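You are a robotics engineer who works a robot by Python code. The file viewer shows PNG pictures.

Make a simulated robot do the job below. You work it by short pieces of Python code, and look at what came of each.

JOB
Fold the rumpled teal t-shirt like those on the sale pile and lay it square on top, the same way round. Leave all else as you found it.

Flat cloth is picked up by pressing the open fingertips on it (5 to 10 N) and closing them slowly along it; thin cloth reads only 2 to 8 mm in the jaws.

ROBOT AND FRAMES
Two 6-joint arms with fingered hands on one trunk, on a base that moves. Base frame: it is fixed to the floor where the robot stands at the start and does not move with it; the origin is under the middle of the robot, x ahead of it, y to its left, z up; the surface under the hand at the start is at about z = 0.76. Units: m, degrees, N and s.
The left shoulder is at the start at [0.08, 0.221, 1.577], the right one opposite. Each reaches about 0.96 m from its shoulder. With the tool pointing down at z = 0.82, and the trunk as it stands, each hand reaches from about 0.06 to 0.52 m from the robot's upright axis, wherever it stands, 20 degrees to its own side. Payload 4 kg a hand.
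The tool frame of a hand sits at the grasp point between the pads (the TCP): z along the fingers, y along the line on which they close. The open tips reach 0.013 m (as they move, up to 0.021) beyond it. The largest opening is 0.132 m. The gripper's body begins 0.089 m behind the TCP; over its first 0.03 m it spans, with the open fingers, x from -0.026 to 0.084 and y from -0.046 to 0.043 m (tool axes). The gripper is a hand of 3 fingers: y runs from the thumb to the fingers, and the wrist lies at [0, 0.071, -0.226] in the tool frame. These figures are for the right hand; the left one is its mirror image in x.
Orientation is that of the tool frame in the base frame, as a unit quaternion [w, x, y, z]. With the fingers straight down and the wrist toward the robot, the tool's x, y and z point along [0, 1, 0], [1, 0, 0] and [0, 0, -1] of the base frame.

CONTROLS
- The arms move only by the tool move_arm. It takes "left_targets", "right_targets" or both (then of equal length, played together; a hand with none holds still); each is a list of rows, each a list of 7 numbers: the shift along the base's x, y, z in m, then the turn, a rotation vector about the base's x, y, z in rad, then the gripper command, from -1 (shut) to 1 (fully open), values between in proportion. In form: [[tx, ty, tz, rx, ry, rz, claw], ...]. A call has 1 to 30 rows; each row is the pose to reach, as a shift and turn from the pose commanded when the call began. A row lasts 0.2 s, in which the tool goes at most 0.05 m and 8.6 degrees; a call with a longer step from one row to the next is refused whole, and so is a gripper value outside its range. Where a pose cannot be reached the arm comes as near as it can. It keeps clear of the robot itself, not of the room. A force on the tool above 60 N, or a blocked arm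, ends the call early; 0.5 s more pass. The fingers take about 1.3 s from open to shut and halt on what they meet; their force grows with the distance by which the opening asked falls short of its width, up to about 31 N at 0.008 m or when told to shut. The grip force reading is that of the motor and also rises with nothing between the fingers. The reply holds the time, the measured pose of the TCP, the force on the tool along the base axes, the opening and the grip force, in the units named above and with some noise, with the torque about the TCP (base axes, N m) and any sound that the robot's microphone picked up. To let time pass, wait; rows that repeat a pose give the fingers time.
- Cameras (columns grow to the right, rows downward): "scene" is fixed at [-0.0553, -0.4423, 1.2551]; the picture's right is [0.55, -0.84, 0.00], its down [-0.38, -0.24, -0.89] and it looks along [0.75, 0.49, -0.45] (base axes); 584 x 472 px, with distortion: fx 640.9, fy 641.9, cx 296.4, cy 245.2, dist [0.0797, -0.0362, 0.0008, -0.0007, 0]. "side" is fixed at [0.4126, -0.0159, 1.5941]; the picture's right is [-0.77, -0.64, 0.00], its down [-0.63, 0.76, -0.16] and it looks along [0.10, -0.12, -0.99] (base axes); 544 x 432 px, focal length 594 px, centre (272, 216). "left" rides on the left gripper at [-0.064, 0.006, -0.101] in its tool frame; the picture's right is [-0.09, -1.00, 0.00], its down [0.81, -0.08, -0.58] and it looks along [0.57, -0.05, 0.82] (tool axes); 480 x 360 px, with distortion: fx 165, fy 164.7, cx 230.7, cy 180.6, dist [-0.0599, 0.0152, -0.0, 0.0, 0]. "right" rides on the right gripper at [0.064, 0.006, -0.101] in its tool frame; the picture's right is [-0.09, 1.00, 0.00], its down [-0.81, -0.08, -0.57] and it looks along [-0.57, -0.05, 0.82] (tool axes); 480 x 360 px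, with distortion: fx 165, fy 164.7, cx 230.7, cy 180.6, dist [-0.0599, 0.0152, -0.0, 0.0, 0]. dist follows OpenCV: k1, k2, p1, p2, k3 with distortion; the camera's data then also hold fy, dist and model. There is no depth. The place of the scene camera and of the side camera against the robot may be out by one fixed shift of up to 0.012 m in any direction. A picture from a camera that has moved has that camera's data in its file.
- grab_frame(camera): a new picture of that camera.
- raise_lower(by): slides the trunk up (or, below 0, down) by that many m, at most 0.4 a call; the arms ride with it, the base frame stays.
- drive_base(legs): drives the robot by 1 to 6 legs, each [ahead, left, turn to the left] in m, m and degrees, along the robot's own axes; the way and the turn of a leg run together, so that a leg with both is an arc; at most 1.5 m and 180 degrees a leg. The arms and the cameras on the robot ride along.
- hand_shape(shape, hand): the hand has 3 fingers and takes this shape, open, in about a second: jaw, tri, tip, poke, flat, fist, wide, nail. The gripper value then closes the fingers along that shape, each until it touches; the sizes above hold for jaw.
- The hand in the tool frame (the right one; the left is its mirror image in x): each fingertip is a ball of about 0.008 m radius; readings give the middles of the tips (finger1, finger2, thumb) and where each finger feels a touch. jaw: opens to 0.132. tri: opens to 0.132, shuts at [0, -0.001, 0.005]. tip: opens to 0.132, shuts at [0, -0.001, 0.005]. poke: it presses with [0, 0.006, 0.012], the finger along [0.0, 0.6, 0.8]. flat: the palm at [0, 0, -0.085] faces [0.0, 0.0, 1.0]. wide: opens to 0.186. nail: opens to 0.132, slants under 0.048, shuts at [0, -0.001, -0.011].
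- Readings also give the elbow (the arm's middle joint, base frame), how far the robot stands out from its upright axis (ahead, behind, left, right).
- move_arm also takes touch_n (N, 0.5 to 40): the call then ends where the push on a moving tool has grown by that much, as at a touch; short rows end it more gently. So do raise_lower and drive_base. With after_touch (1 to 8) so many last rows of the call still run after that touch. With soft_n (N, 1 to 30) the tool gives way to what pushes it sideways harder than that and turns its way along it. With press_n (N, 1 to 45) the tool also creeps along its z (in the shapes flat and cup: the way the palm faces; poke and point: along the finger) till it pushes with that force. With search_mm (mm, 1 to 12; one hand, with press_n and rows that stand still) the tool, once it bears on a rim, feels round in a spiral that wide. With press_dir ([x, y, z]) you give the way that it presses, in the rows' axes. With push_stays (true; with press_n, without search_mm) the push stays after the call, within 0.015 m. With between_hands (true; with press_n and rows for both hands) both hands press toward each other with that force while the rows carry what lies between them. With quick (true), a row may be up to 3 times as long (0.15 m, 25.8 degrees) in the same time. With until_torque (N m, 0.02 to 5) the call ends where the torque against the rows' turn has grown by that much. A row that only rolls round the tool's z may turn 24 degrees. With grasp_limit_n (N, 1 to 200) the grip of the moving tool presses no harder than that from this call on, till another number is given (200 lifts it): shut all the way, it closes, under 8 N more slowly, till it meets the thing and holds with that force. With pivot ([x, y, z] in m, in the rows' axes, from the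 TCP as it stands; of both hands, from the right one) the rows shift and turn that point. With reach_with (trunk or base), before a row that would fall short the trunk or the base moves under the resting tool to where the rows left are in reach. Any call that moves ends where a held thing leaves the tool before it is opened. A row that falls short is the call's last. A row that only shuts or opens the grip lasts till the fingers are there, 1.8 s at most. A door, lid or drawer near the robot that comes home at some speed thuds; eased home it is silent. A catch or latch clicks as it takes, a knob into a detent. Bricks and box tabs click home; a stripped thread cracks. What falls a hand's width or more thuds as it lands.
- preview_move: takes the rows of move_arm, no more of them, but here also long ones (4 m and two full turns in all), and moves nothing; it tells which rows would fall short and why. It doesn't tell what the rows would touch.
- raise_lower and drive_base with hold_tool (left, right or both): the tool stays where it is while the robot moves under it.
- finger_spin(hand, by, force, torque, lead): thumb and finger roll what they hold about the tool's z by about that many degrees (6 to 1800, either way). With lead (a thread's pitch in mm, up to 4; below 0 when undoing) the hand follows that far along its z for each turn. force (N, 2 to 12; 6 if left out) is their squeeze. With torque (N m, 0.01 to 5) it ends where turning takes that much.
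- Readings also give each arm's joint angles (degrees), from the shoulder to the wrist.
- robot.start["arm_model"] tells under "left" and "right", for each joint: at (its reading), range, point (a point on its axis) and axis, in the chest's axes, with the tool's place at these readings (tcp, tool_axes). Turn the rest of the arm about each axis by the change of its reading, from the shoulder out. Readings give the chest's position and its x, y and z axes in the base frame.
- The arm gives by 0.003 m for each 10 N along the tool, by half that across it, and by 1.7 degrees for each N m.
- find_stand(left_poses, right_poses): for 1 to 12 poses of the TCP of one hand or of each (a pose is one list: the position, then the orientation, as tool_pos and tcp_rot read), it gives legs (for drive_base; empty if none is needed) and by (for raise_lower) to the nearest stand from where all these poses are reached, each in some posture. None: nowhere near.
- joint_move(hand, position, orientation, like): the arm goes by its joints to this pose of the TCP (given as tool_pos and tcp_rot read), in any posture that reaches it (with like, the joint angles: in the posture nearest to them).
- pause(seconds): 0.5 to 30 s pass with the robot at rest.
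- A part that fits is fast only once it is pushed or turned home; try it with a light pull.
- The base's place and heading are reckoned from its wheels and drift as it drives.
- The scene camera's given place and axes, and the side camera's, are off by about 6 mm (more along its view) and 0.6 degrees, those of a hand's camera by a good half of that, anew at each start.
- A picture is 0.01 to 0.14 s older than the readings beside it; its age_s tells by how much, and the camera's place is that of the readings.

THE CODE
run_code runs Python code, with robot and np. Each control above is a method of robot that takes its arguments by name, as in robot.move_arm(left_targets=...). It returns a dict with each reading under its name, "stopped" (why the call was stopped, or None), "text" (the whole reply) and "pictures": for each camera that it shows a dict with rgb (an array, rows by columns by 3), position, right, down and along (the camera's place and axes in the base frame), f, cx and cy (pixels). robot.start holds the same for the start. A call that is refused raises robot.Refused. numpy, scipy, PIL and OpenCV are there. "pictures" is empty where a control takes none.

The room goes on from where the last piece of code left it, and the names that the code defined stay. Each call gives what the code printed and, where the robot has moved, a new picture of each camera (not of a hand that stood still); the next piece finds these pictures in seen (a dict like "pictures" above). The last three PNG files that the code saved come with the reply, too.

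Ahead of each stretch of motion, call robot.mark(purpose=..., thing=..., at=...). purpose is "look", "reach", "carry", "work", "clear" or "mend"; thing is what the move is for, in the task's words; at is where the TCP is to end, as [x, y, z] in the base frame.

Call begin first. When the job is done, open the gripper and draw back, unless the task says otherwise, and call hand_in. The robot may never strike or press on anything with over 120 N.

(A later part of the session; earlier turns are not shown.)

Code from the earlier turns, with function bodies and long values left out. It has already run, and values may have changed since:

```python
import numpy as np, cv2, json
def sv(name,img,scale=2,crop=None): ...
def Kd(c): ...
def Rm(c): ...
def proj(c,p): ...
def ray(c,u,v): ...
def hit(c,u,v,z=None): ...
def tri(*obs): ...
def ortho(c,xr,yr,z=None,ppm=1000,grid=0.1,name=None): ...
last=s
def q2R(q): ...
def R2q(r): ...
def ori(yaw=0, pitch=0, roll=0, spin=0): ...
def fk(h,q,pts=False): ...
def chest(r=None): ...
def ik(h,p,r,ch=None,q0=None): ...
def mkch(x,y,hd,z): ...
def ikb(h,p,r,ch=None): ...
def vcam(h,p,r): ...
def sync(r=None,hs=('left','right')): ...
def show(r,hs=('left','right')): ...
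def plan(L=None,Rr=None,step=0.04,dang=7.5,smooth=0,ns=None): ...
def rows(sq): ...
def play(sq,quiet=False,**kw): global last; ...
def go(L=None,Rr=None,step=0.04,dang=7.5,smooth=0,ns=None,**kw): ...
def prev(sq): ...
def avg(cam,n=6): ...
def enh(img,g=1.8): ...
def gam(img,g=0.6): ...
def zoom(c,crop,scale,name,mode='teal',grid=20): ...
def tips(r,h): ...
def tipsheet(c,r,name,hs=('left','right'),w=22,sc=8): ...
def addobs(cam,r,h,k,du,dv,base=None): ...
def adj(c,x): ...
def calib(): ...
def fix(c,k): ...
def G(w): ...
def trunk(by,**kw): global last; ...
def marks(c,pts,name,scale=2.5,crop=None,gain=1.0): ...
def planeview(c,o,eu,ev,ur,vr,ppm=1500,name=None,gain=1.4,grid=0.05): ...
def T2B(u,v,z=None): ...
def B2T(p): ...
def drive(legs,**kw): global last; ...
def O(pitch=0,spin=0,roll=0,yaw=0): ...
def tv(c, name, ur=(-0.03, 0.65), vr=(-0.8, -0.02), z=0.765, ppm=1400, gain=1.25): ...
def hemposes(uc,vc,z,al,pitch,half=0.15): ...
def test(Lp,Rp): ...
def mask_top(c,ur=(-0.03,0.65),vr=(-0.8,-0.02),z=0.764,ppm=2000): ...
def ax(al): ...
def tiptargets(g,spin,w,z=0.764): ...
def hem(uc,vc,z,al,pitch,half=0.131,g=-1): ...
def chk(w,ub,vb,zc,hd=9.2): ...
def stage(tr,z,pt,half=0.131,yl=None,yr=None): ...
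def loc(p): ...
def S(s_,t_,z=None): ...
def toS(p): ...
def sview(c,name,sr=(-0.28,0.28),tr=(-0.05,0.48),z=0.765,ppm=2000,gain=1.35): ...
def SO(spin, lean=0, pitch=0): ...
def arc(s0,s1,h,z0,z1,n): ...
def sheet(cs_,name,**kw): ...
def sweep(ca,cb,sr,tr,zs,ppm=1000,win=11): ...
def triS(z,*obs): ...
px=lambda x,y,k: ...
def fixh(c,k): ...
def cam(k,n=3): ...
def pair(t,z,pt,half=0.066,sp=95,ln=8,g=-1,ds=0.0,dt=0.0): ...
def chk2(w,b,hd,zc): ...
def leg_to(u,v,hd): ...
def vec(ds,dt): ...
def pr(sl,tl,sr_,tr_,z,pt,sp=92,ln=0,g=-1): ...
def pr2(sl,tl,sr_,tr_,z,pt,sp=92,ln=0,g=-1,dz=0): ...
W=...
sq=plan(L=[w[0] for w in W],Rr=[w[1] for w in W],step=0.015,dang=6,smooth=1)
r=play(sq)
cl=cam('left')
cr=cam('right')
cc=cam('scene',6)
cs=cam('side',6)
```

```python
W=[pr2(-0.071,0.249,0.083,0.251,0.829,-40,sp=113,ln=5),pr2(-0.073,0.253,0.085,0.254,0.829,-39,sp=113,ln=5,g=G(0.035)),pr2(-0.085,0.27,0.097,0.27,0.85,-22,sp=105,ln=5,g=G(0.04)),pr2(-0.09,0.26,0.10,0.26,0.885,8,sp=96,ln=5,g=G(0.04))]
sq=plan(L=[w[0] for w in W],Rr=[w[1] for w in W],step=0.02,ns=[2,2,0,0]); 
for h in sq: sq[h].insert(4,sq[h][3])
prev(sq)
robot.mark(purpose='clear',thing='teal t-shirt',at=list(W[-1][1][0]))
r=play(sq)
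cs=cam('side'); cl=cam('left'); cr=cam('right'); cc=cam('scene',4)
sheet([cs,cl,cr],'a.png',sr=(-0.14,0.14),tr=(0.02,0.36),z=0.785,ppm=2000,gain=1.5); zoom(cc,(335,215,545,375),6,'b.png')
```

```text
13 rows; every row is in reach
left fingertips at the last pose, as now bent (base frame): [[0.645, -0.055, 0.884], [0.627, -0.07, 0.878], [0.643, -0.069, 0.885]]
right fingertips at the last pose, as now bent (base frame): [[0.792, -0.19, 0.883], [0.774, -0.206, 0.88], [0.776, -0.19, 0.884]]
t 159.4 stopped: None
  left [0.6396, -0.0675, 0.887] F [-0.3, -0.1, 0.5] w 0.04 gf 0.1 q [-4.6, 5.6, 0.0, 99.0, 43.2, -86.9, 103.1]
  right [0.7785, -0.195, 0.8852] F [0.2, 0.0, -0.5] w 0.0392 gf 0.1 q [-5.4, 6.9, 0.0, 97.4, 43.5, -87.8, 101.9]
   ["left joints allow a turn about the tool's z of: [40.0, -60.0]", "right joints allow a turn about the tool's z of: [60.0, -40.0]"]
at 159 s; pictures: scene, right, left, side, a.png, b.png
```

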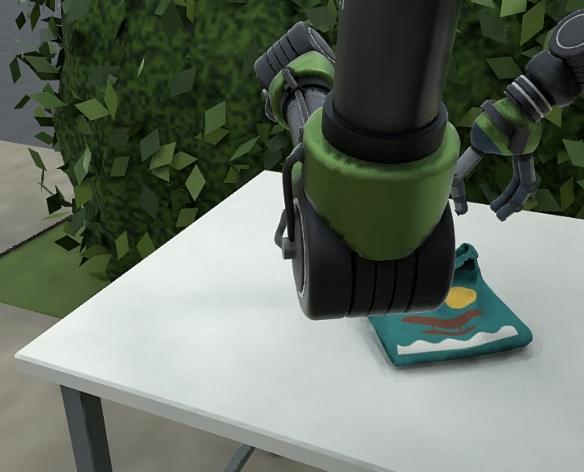

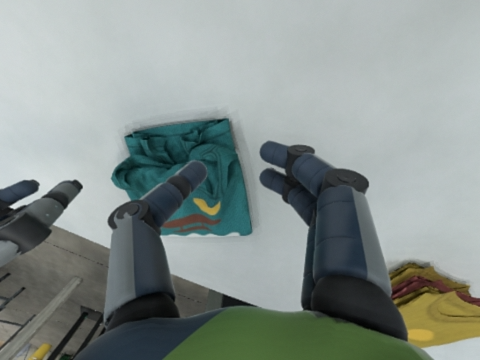

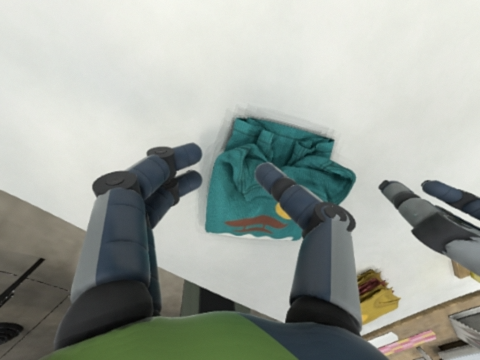

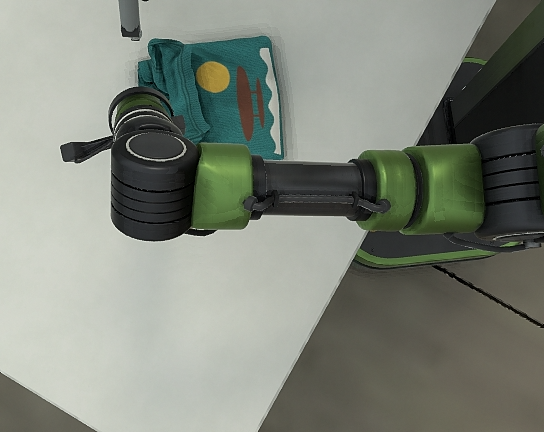

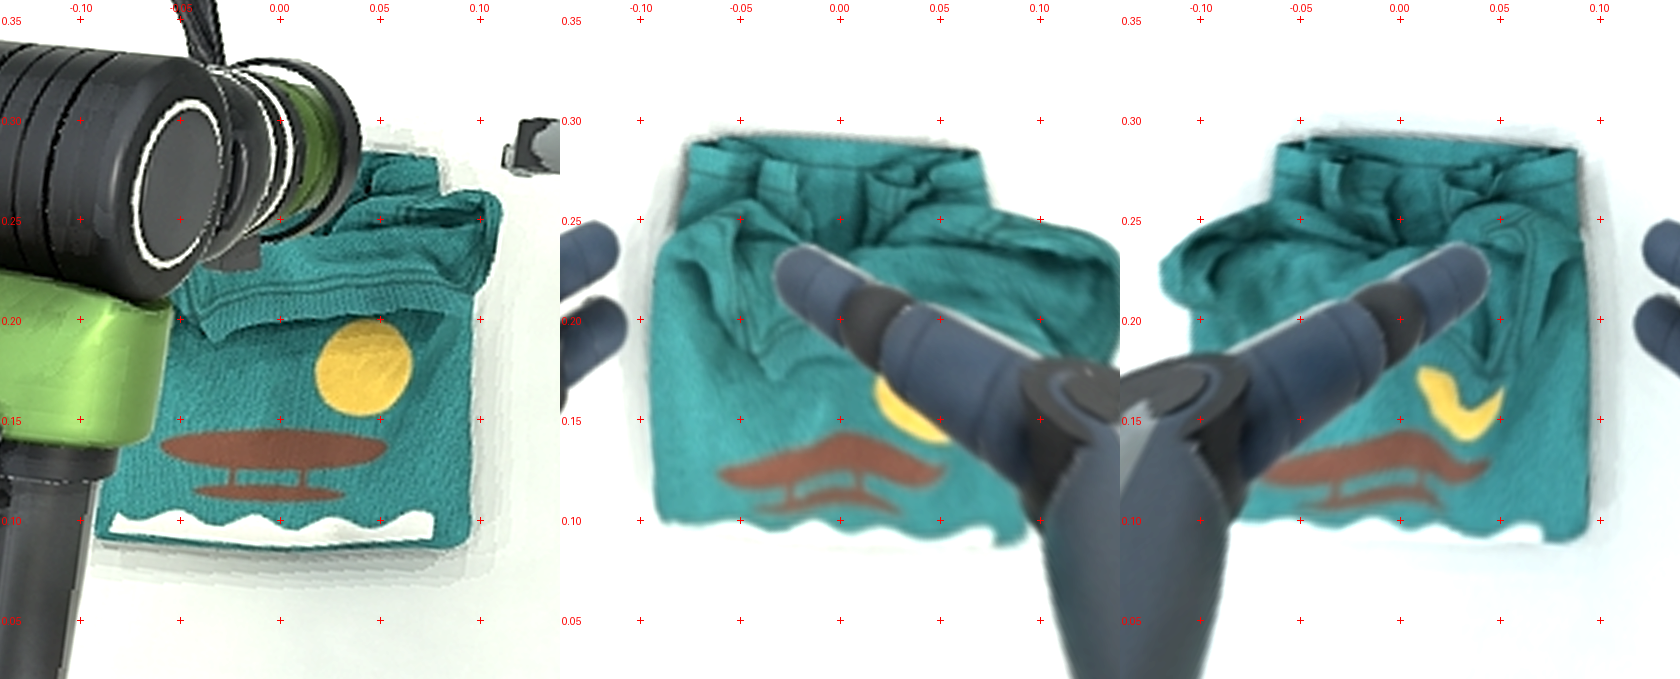

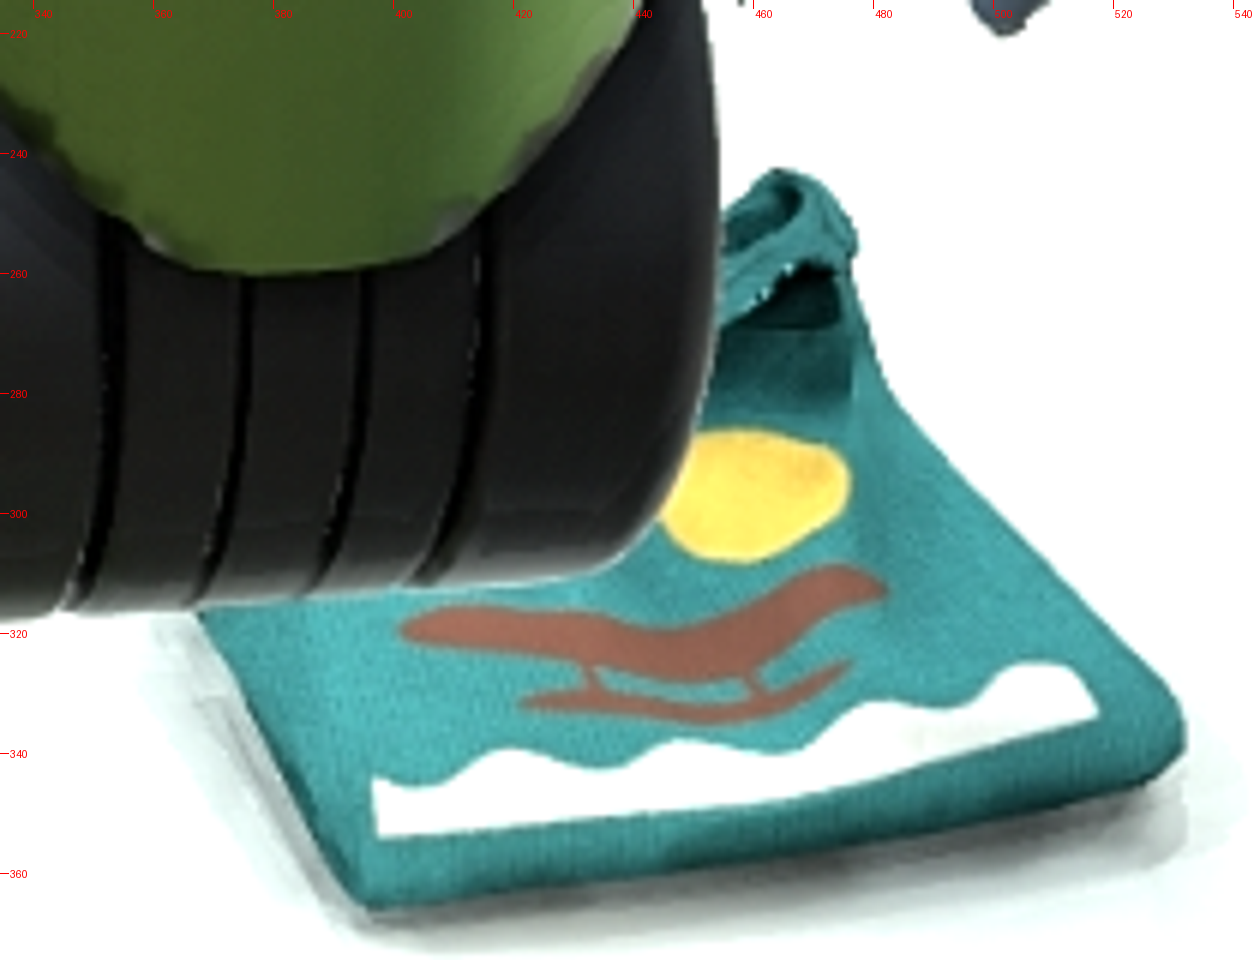

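```python
marks(cl,[],'a.png',7,(190,105,370,250),gain=1.7); marks(cr,[],'b.png',7,(100,105,270,250),gain=1.7); zoom(cs,(125,25,290,165),7,'c.png')
def pxS(c,a,b,z=0.785): return proj(c,S(a,b,z))[0]
print('neckL',triS(0.785,(cs,-0.036,0.188),(cl,-0.033,0.170)))
print('neckR',(lambda p:(toS(p[0]),p[0][2],p[1]))(tri((cc,467,259),(cr,*pxS(cr,0.042,0.172)))))
print('sun',(lambda p:(toS(p[0]),p[0][2],p[1]))(tri((cc,457,297),(cs,213,77))))
print('boatR',(lambda p:(toS(p[0]),p[0][2],p[1]))(tri((cc,482,312),(cs,239,65))))
print('boatL',(lambda p:(toS(p[0]),p[0][2],p[1]))(tri((cc,401,319),(cl,*pxS(cl,-0.061,0.124)))))
print('waveL',(lambda p:(toS(p[0]),p[0][2],p[1]))(tri((cc,398,353),(cs,282,154))))
print('waveR',(lambda p:(toS(p[0]),p[0][2],p[1]))(tri((cc,517,333),(cs,268,47))))
```

```text
neckL (array([-0.0431,  0.1867,  0.8102]), [0.001, 0.001])
neckR (array([0.05790388, 0.20617345]), np.float64(0.8356), [0.0032, 0.0032])
sun (array([0.03235039, 0.176062  ]), np.float64(0.7983), [0.0028, 0.0028])
boatR (array([0.04719832, 0.13696803]), np.float64(0.7968), [0.0019, 0.0019])
boatL (array([-0.06517542,  0.13886302]), np.float64(0.8018), [0.0003, 0.0003])
waveL (array([-0.08643016,  0.09244388]), np.float64(0.7868), [0.0004, 0.0004])
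waveR (array([0.07136599, 0.09205062]), np.float64(0.791), [0.0021, 0.0021])
at 159 s; pictures: a.png, b.png, c.png
```

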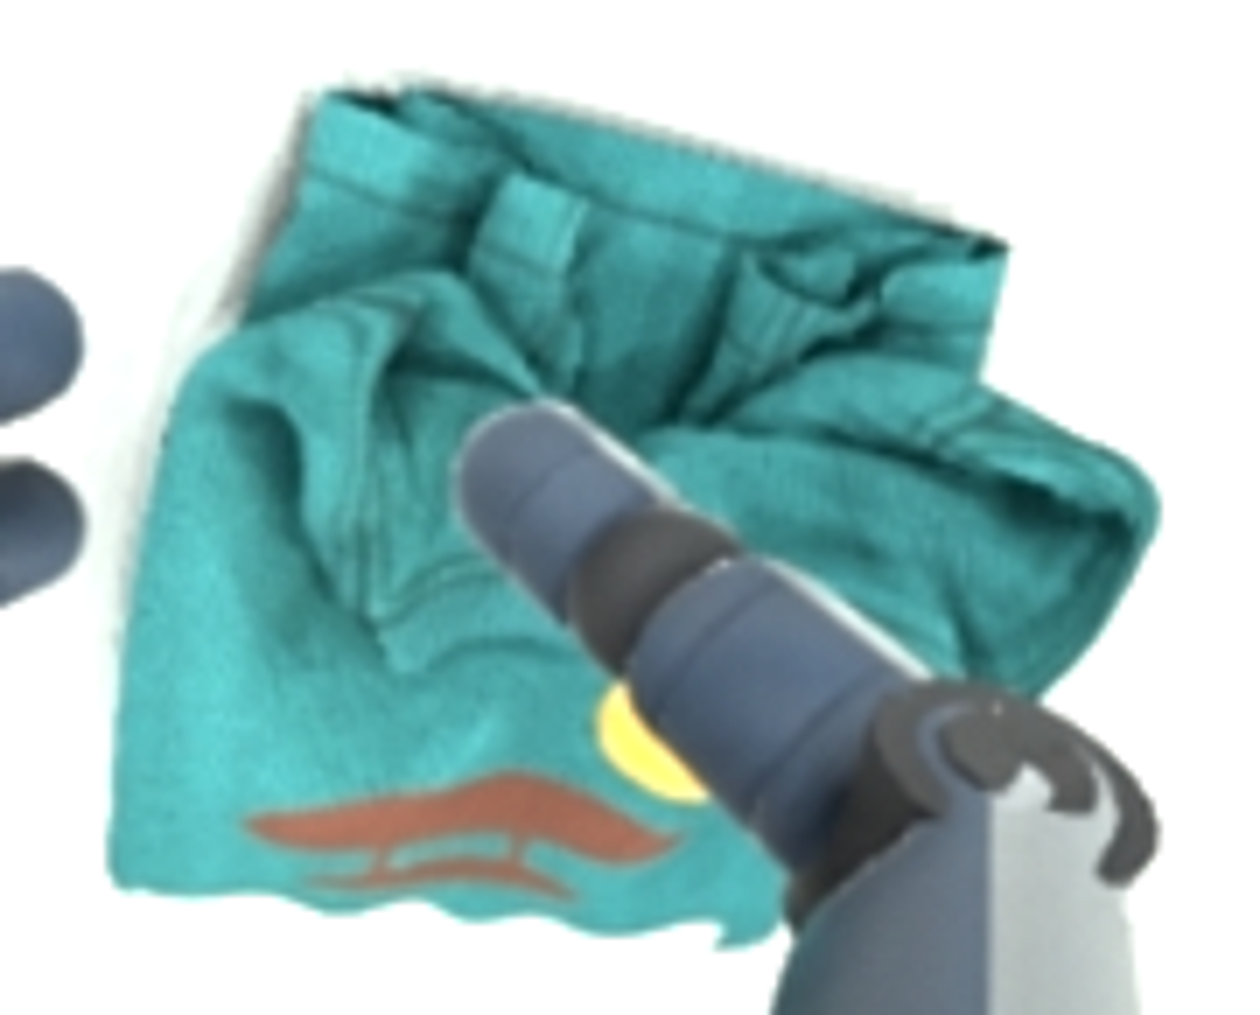

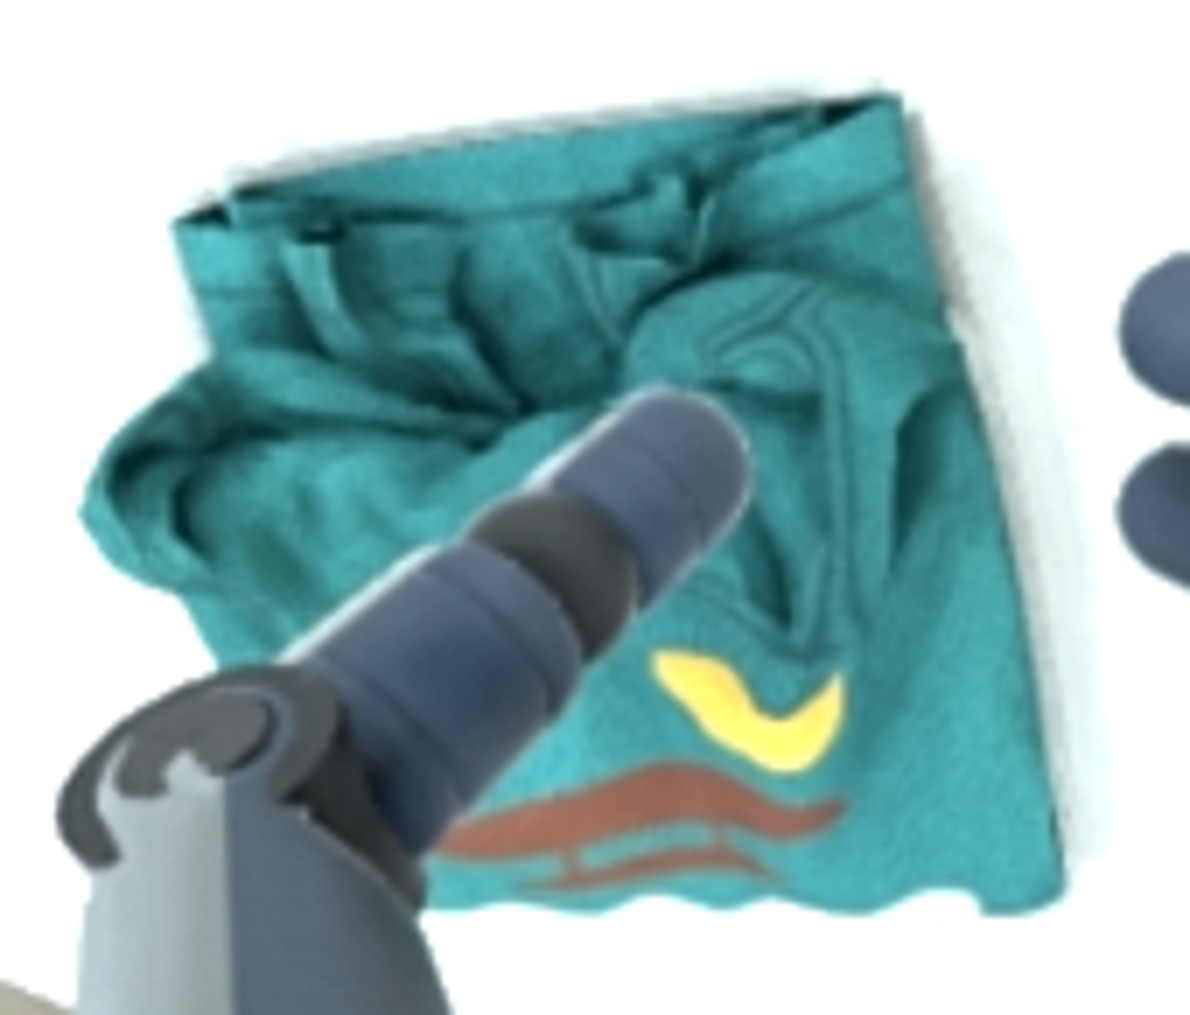

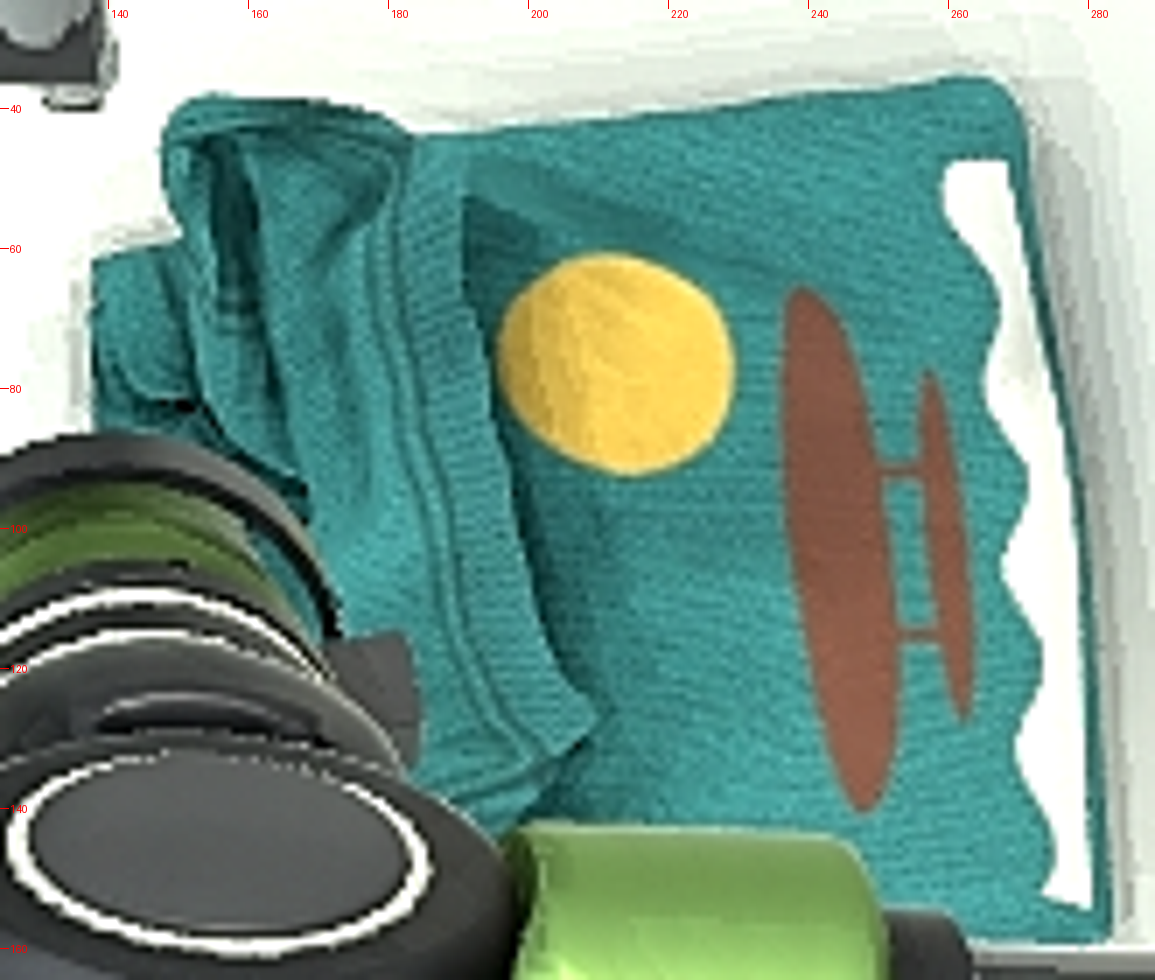

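```python
import inspect
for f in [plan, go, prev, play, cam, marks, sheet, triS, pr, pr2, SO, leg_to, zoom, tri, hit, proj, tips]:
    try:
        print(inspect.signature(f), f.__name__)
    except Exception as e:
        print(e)
cs={n:cam(n,4) for n in ['scene','side','left','right']}
from PIL import Image
Image.fromarray(np.hstack([np.array(Image.fromarray(cs['left']['rgb'].astype(np.uint8)).resize((960,720),Image.BICUBIC)),np.array(Image.fromarray(cs['right']['rgb'].astype(np.uint8)).resize((960,720),Image.BICUBIC))])).save('hands.png')
Image.fromarray(cs['scene']['rgb'].astype(np.uint8)).resize((1168,944),Image.BICUBIC).save('scene.png')
Image.fromarray(cs['side']['rgb'].astype(np.uint8)).resize((1088,864),Image.BICUBIC).save('side.png')
print(last['text'])
```

```text
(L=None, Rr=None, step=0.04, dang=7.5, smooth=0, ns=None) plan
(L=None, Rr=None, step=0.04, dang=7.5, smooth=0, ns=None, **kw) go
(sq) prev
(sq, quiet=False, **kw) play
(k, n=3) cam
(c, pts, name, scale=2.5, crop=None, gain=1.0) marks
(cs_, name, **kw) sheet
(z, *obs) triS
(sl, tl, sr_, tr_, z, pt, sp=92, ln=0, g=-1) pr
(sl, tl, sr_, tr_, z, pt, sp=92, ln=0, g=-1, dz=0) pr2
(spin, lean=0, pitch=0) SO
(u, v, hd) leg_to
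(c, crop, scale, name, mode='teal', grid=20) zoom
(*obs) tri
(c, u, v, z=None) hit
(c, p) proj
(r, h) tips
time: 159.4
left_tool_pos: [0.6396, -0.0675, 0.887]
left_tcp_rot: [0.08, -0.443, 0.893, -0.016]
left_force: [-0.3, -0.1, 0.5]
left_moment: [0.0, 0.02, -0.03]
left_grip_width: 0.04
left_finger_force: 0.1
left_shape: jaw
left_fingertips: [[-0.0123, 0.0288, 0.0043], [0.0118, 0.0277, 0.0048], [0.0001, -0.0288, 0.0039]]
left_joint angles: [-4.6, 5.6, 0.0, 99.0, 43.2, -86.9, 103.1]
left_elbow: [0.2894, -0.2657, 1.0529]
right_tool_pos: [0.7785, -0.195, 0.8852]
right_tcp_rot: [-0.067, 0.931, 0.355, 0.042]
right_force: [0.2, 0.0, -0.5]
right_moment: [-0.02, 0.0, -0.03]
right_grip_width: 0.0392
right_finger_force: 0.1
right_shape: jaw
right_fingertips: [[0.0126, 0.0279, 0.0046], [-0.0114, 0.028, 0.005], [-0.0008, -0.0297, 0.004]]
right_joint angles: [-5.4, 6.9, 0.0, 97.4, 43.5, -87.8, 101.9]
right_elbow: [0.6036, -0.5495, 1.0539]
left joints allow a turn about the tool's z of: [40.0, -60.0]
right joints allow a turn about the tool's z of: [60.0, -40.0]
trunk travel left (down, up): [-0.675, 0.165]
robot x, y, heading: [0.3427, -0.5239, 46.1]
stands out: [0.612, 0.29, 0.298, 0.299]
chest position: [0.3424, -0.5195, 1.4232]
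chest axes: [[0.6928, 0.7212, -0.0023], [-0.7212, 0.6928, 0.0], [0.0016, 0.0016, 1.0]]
at 159 s; pictures: hands.png, scene.png, side.png
```

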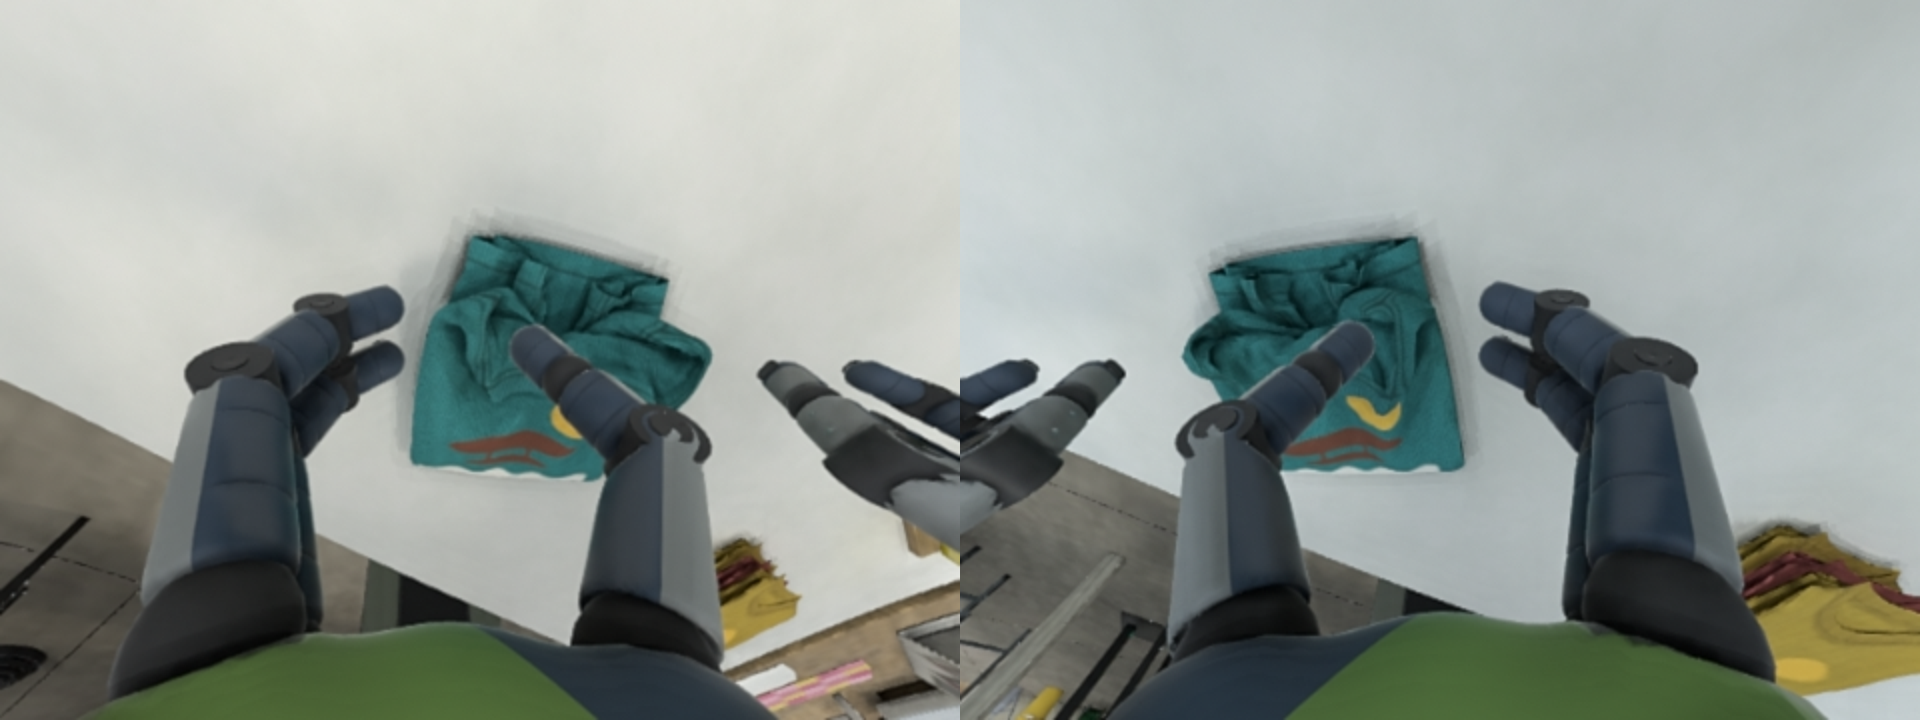

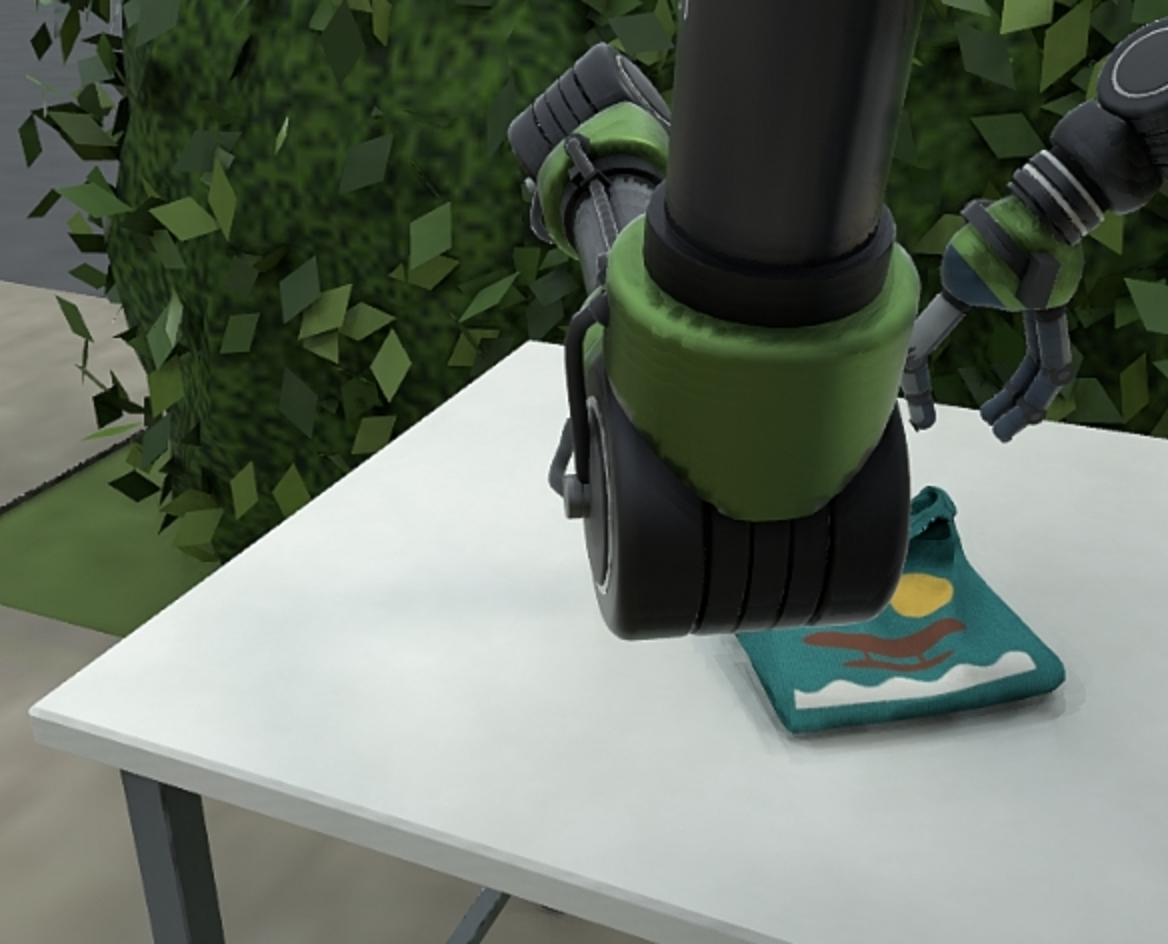

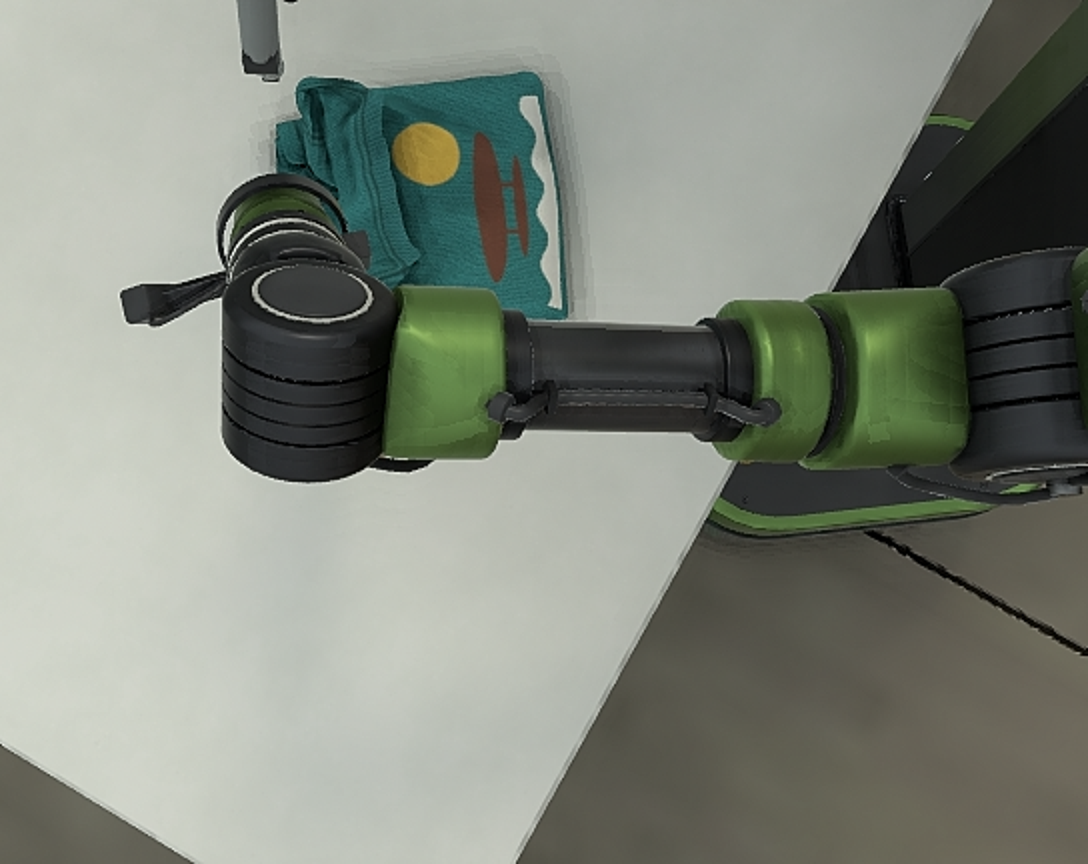

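```python
pts=[S(-0.043,0.187,0.81),S(0.058,0.206,0.836),S(0.01,0.205,0.82)]
marks(cs['side'],pts,'a.png',scale=6,crop=(120,20,300,180),gain=1.6)
marks(cs['left'],pts,'b.png',scale=6,crop=(190,100,380,260),gain=1.6)
marks(cs['right'],pts,'c.png',scale=6,crop=(90,100,280,260),gain=1.6)
```

```text
(c, name, sr=(-0.28, 0.28), tr=(-0.05, 0.48), z=0.765, ppm=2000, gain=1.35)
at 159 s; pictures: a.png, b.png, c.png
```

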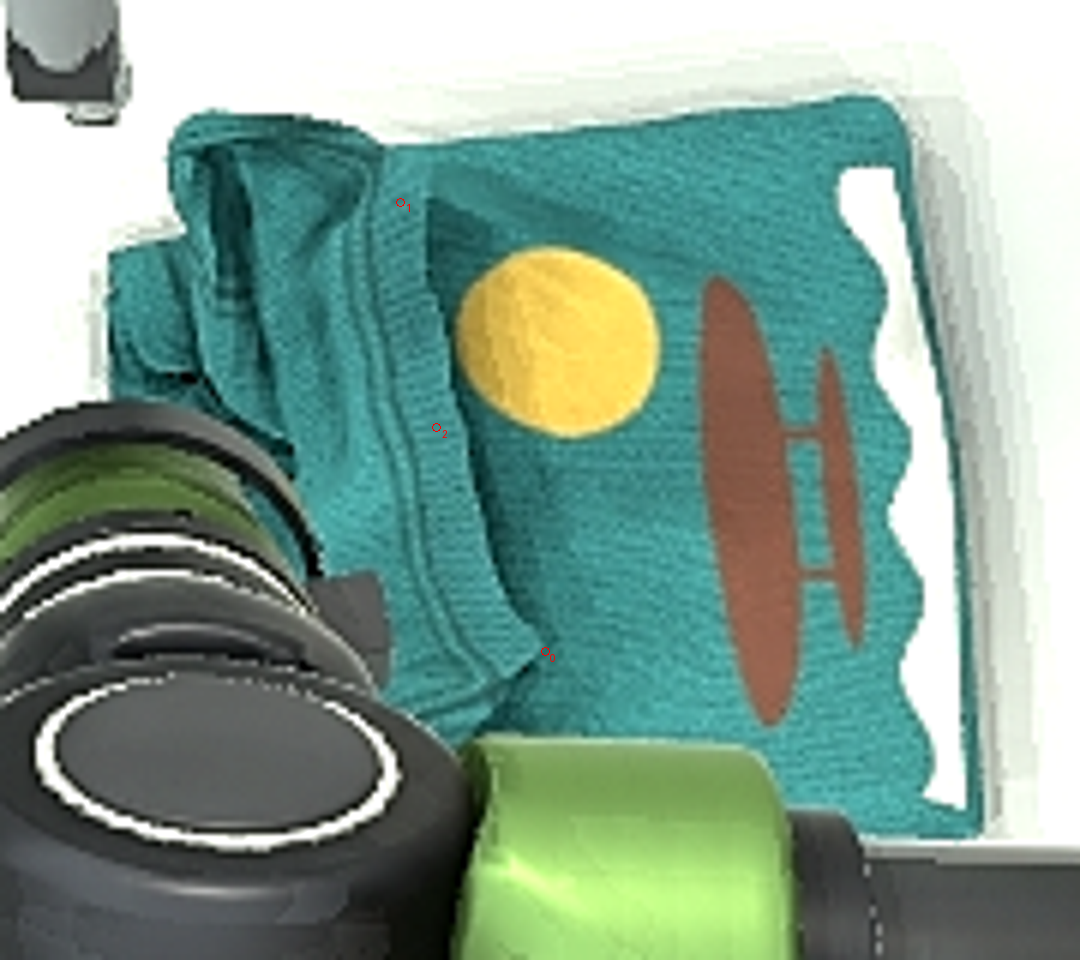

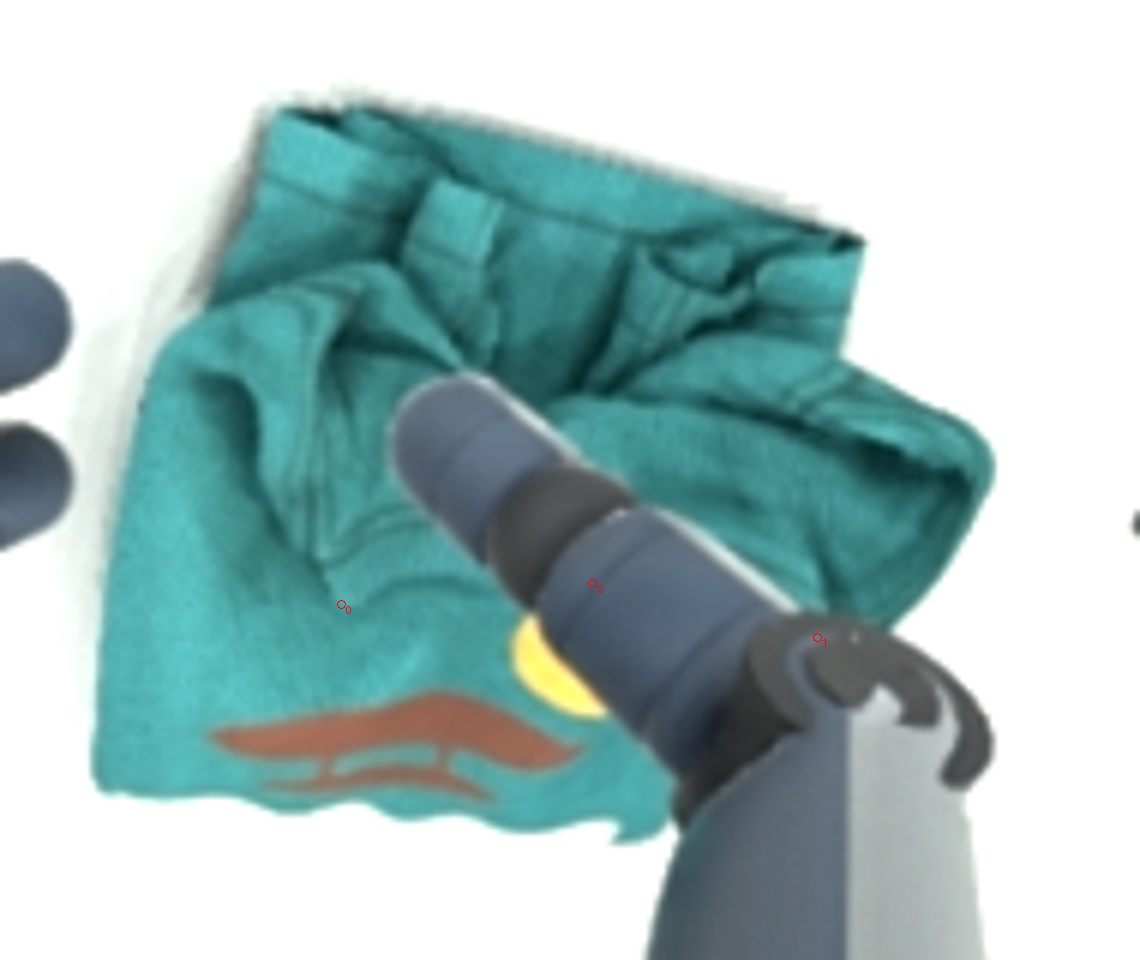

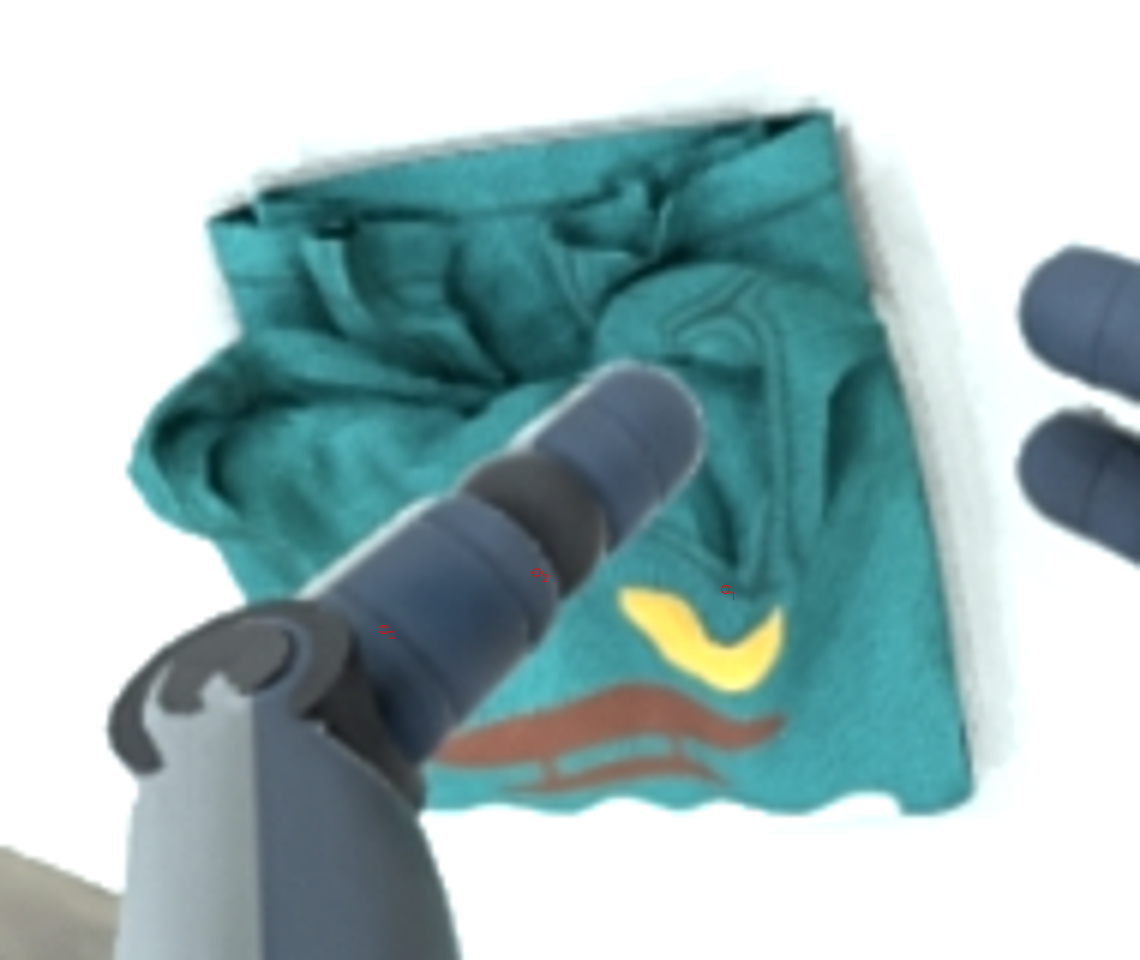

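```python
for nm,a,b in [('sun',(922,595),(426,154)),('boatL',(805,640),(497,281)),('boatR',(964,624),(480,133))]:
    r_=tri((cs['scene'],a[0]/2-.25,a[1]/2-.25),(cs['side'],b[0]/2-.25,b[1]/2-.25))
    p=r_[0] if isinstance(r_,tuple) else r_
    print(nm,np.round(toS(p),3),np.round(p[2],3))
```

```text
sun [0.036 0.176] 0.797
boatL [-0.064  0.137] 0.802
boatR [0.045 0.136] 0.798
at 159 s; pictures: none, as the robot has not moved
```

```python
g=G(0.018)
def w2(tl,zl,tr_,zr,pt,sl=-0.052,sr_=0.066,g=g,sp=96,ln=6):
    return (S(sl,tl,zl),SO(sp,-ln,pt),g),(S(sr_,tr_,zr),SO(-sp,ln,pt),g)
W=[w2(0.20,0.885,0.21,0.888,4),w2(0.155,0.855,0.165,0.86,0),w2(0.148,0.816,0.160,0.818,0),
   w2(0.20,0.816,0.21,0.824,0),w2(0.243,0.826,0.25,0.834,2),w2(0.285,0.822,0.29,0.826,5),w2(0.325,0.814,0.33,0.815,8),
   w2(0.335,0.845,0.338,0.845,10,sl=-0.06,sr_=0.074,g=G(0.024)),w2(0.30,0.885,0.30,0.885,10,sl=-0.085,sr_=0.10,g=G(0.034))]
sq=plan([w[0] for w in W],[w[1] for w in W],step=0.03)
prev(sq)
```

```text
20 rows; every row is in reach
left fingertips at the last pose, as now bent (base frame): [[0.657, -0.014, 0.88], [0.643, -0.033, 0.876], [0.694, -0.058, 0.885]]
right fingertips at the last pose, as now bent (base frame): [[0.835, -0.177, 0.879], [0.817, -0.193, 0.875], [0.788, -0.144, 0.885]]
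at 159 s; pictures: scene, side
```

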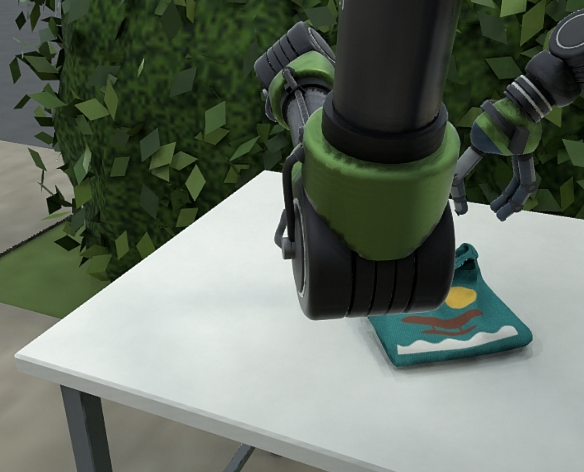

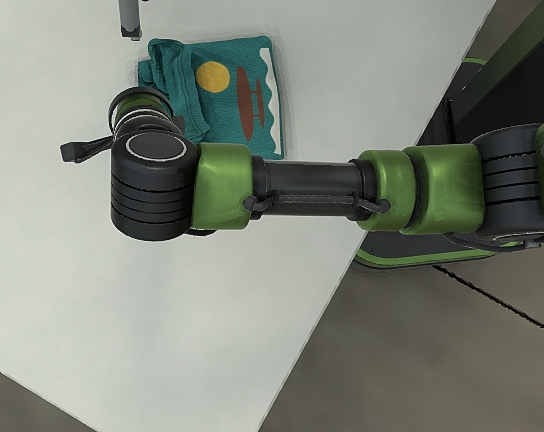

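```python
robot.mark(purpose="reach",thing="collar of the teal t-shirt",at=list(S(0.066,0.16,0.818)))
go([w[0] for w in W[:3]],[w[1] for w in W[:3]],step=[0.035,0.03,0.02])
def look(n=3,names=('scene','side','left','right')):
    global cs
    cs={k:cam(k,n) for k in names}
    return cs
def hands_png(name='hands.png',cl=(120,40,420,300),cr=(40,40,340,300),sc=3,gain=1.3):
    A=[]
    for k,c in (('left',cl),('right',cr)):
        im=np.clip(cs[k]['rgb'][c[1]:c[3],c[0]:c[2]]*gain,0,255).astype(np.uint8)
        A.append(np.array(Image.fromarray(im).resize((im.shape[1]*sc,im.shape[0]*sc),Image.BICUBIC)))
    Image.fromarray(np.hstack(A)).save(name)
look(); hands_png()
marks(cs['scene'],[],'a.png',scale=4,crop=(330,150,584,400),gain=1.3)
```

```text
t 162.2 stopped: None
  left [0.5913, -0.1744, 0.8171] F [-0.1, -0.7, 0.9] w 0.0185 gf 0.1 q [-11.6, -6.3, 0.0, 100.7, 43.8, -80.2, 106.8]
  right [0.6865, -0.2456, 0.8183] F [0.1, 0.0, 0.3] w 0.0173 gf 0.0 q [-11.0, -3.6, 0.0, 98.2, 44.4, -82.2, 104.8]
   ["left joints allow a turn about the tool's z of: [50.0, -50.0]", "right joints allow a turn about the tool's z of: [50.0, -50.0]"]
at 162 s; pictures: scene, right, left, side, hands.png, a.png
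```

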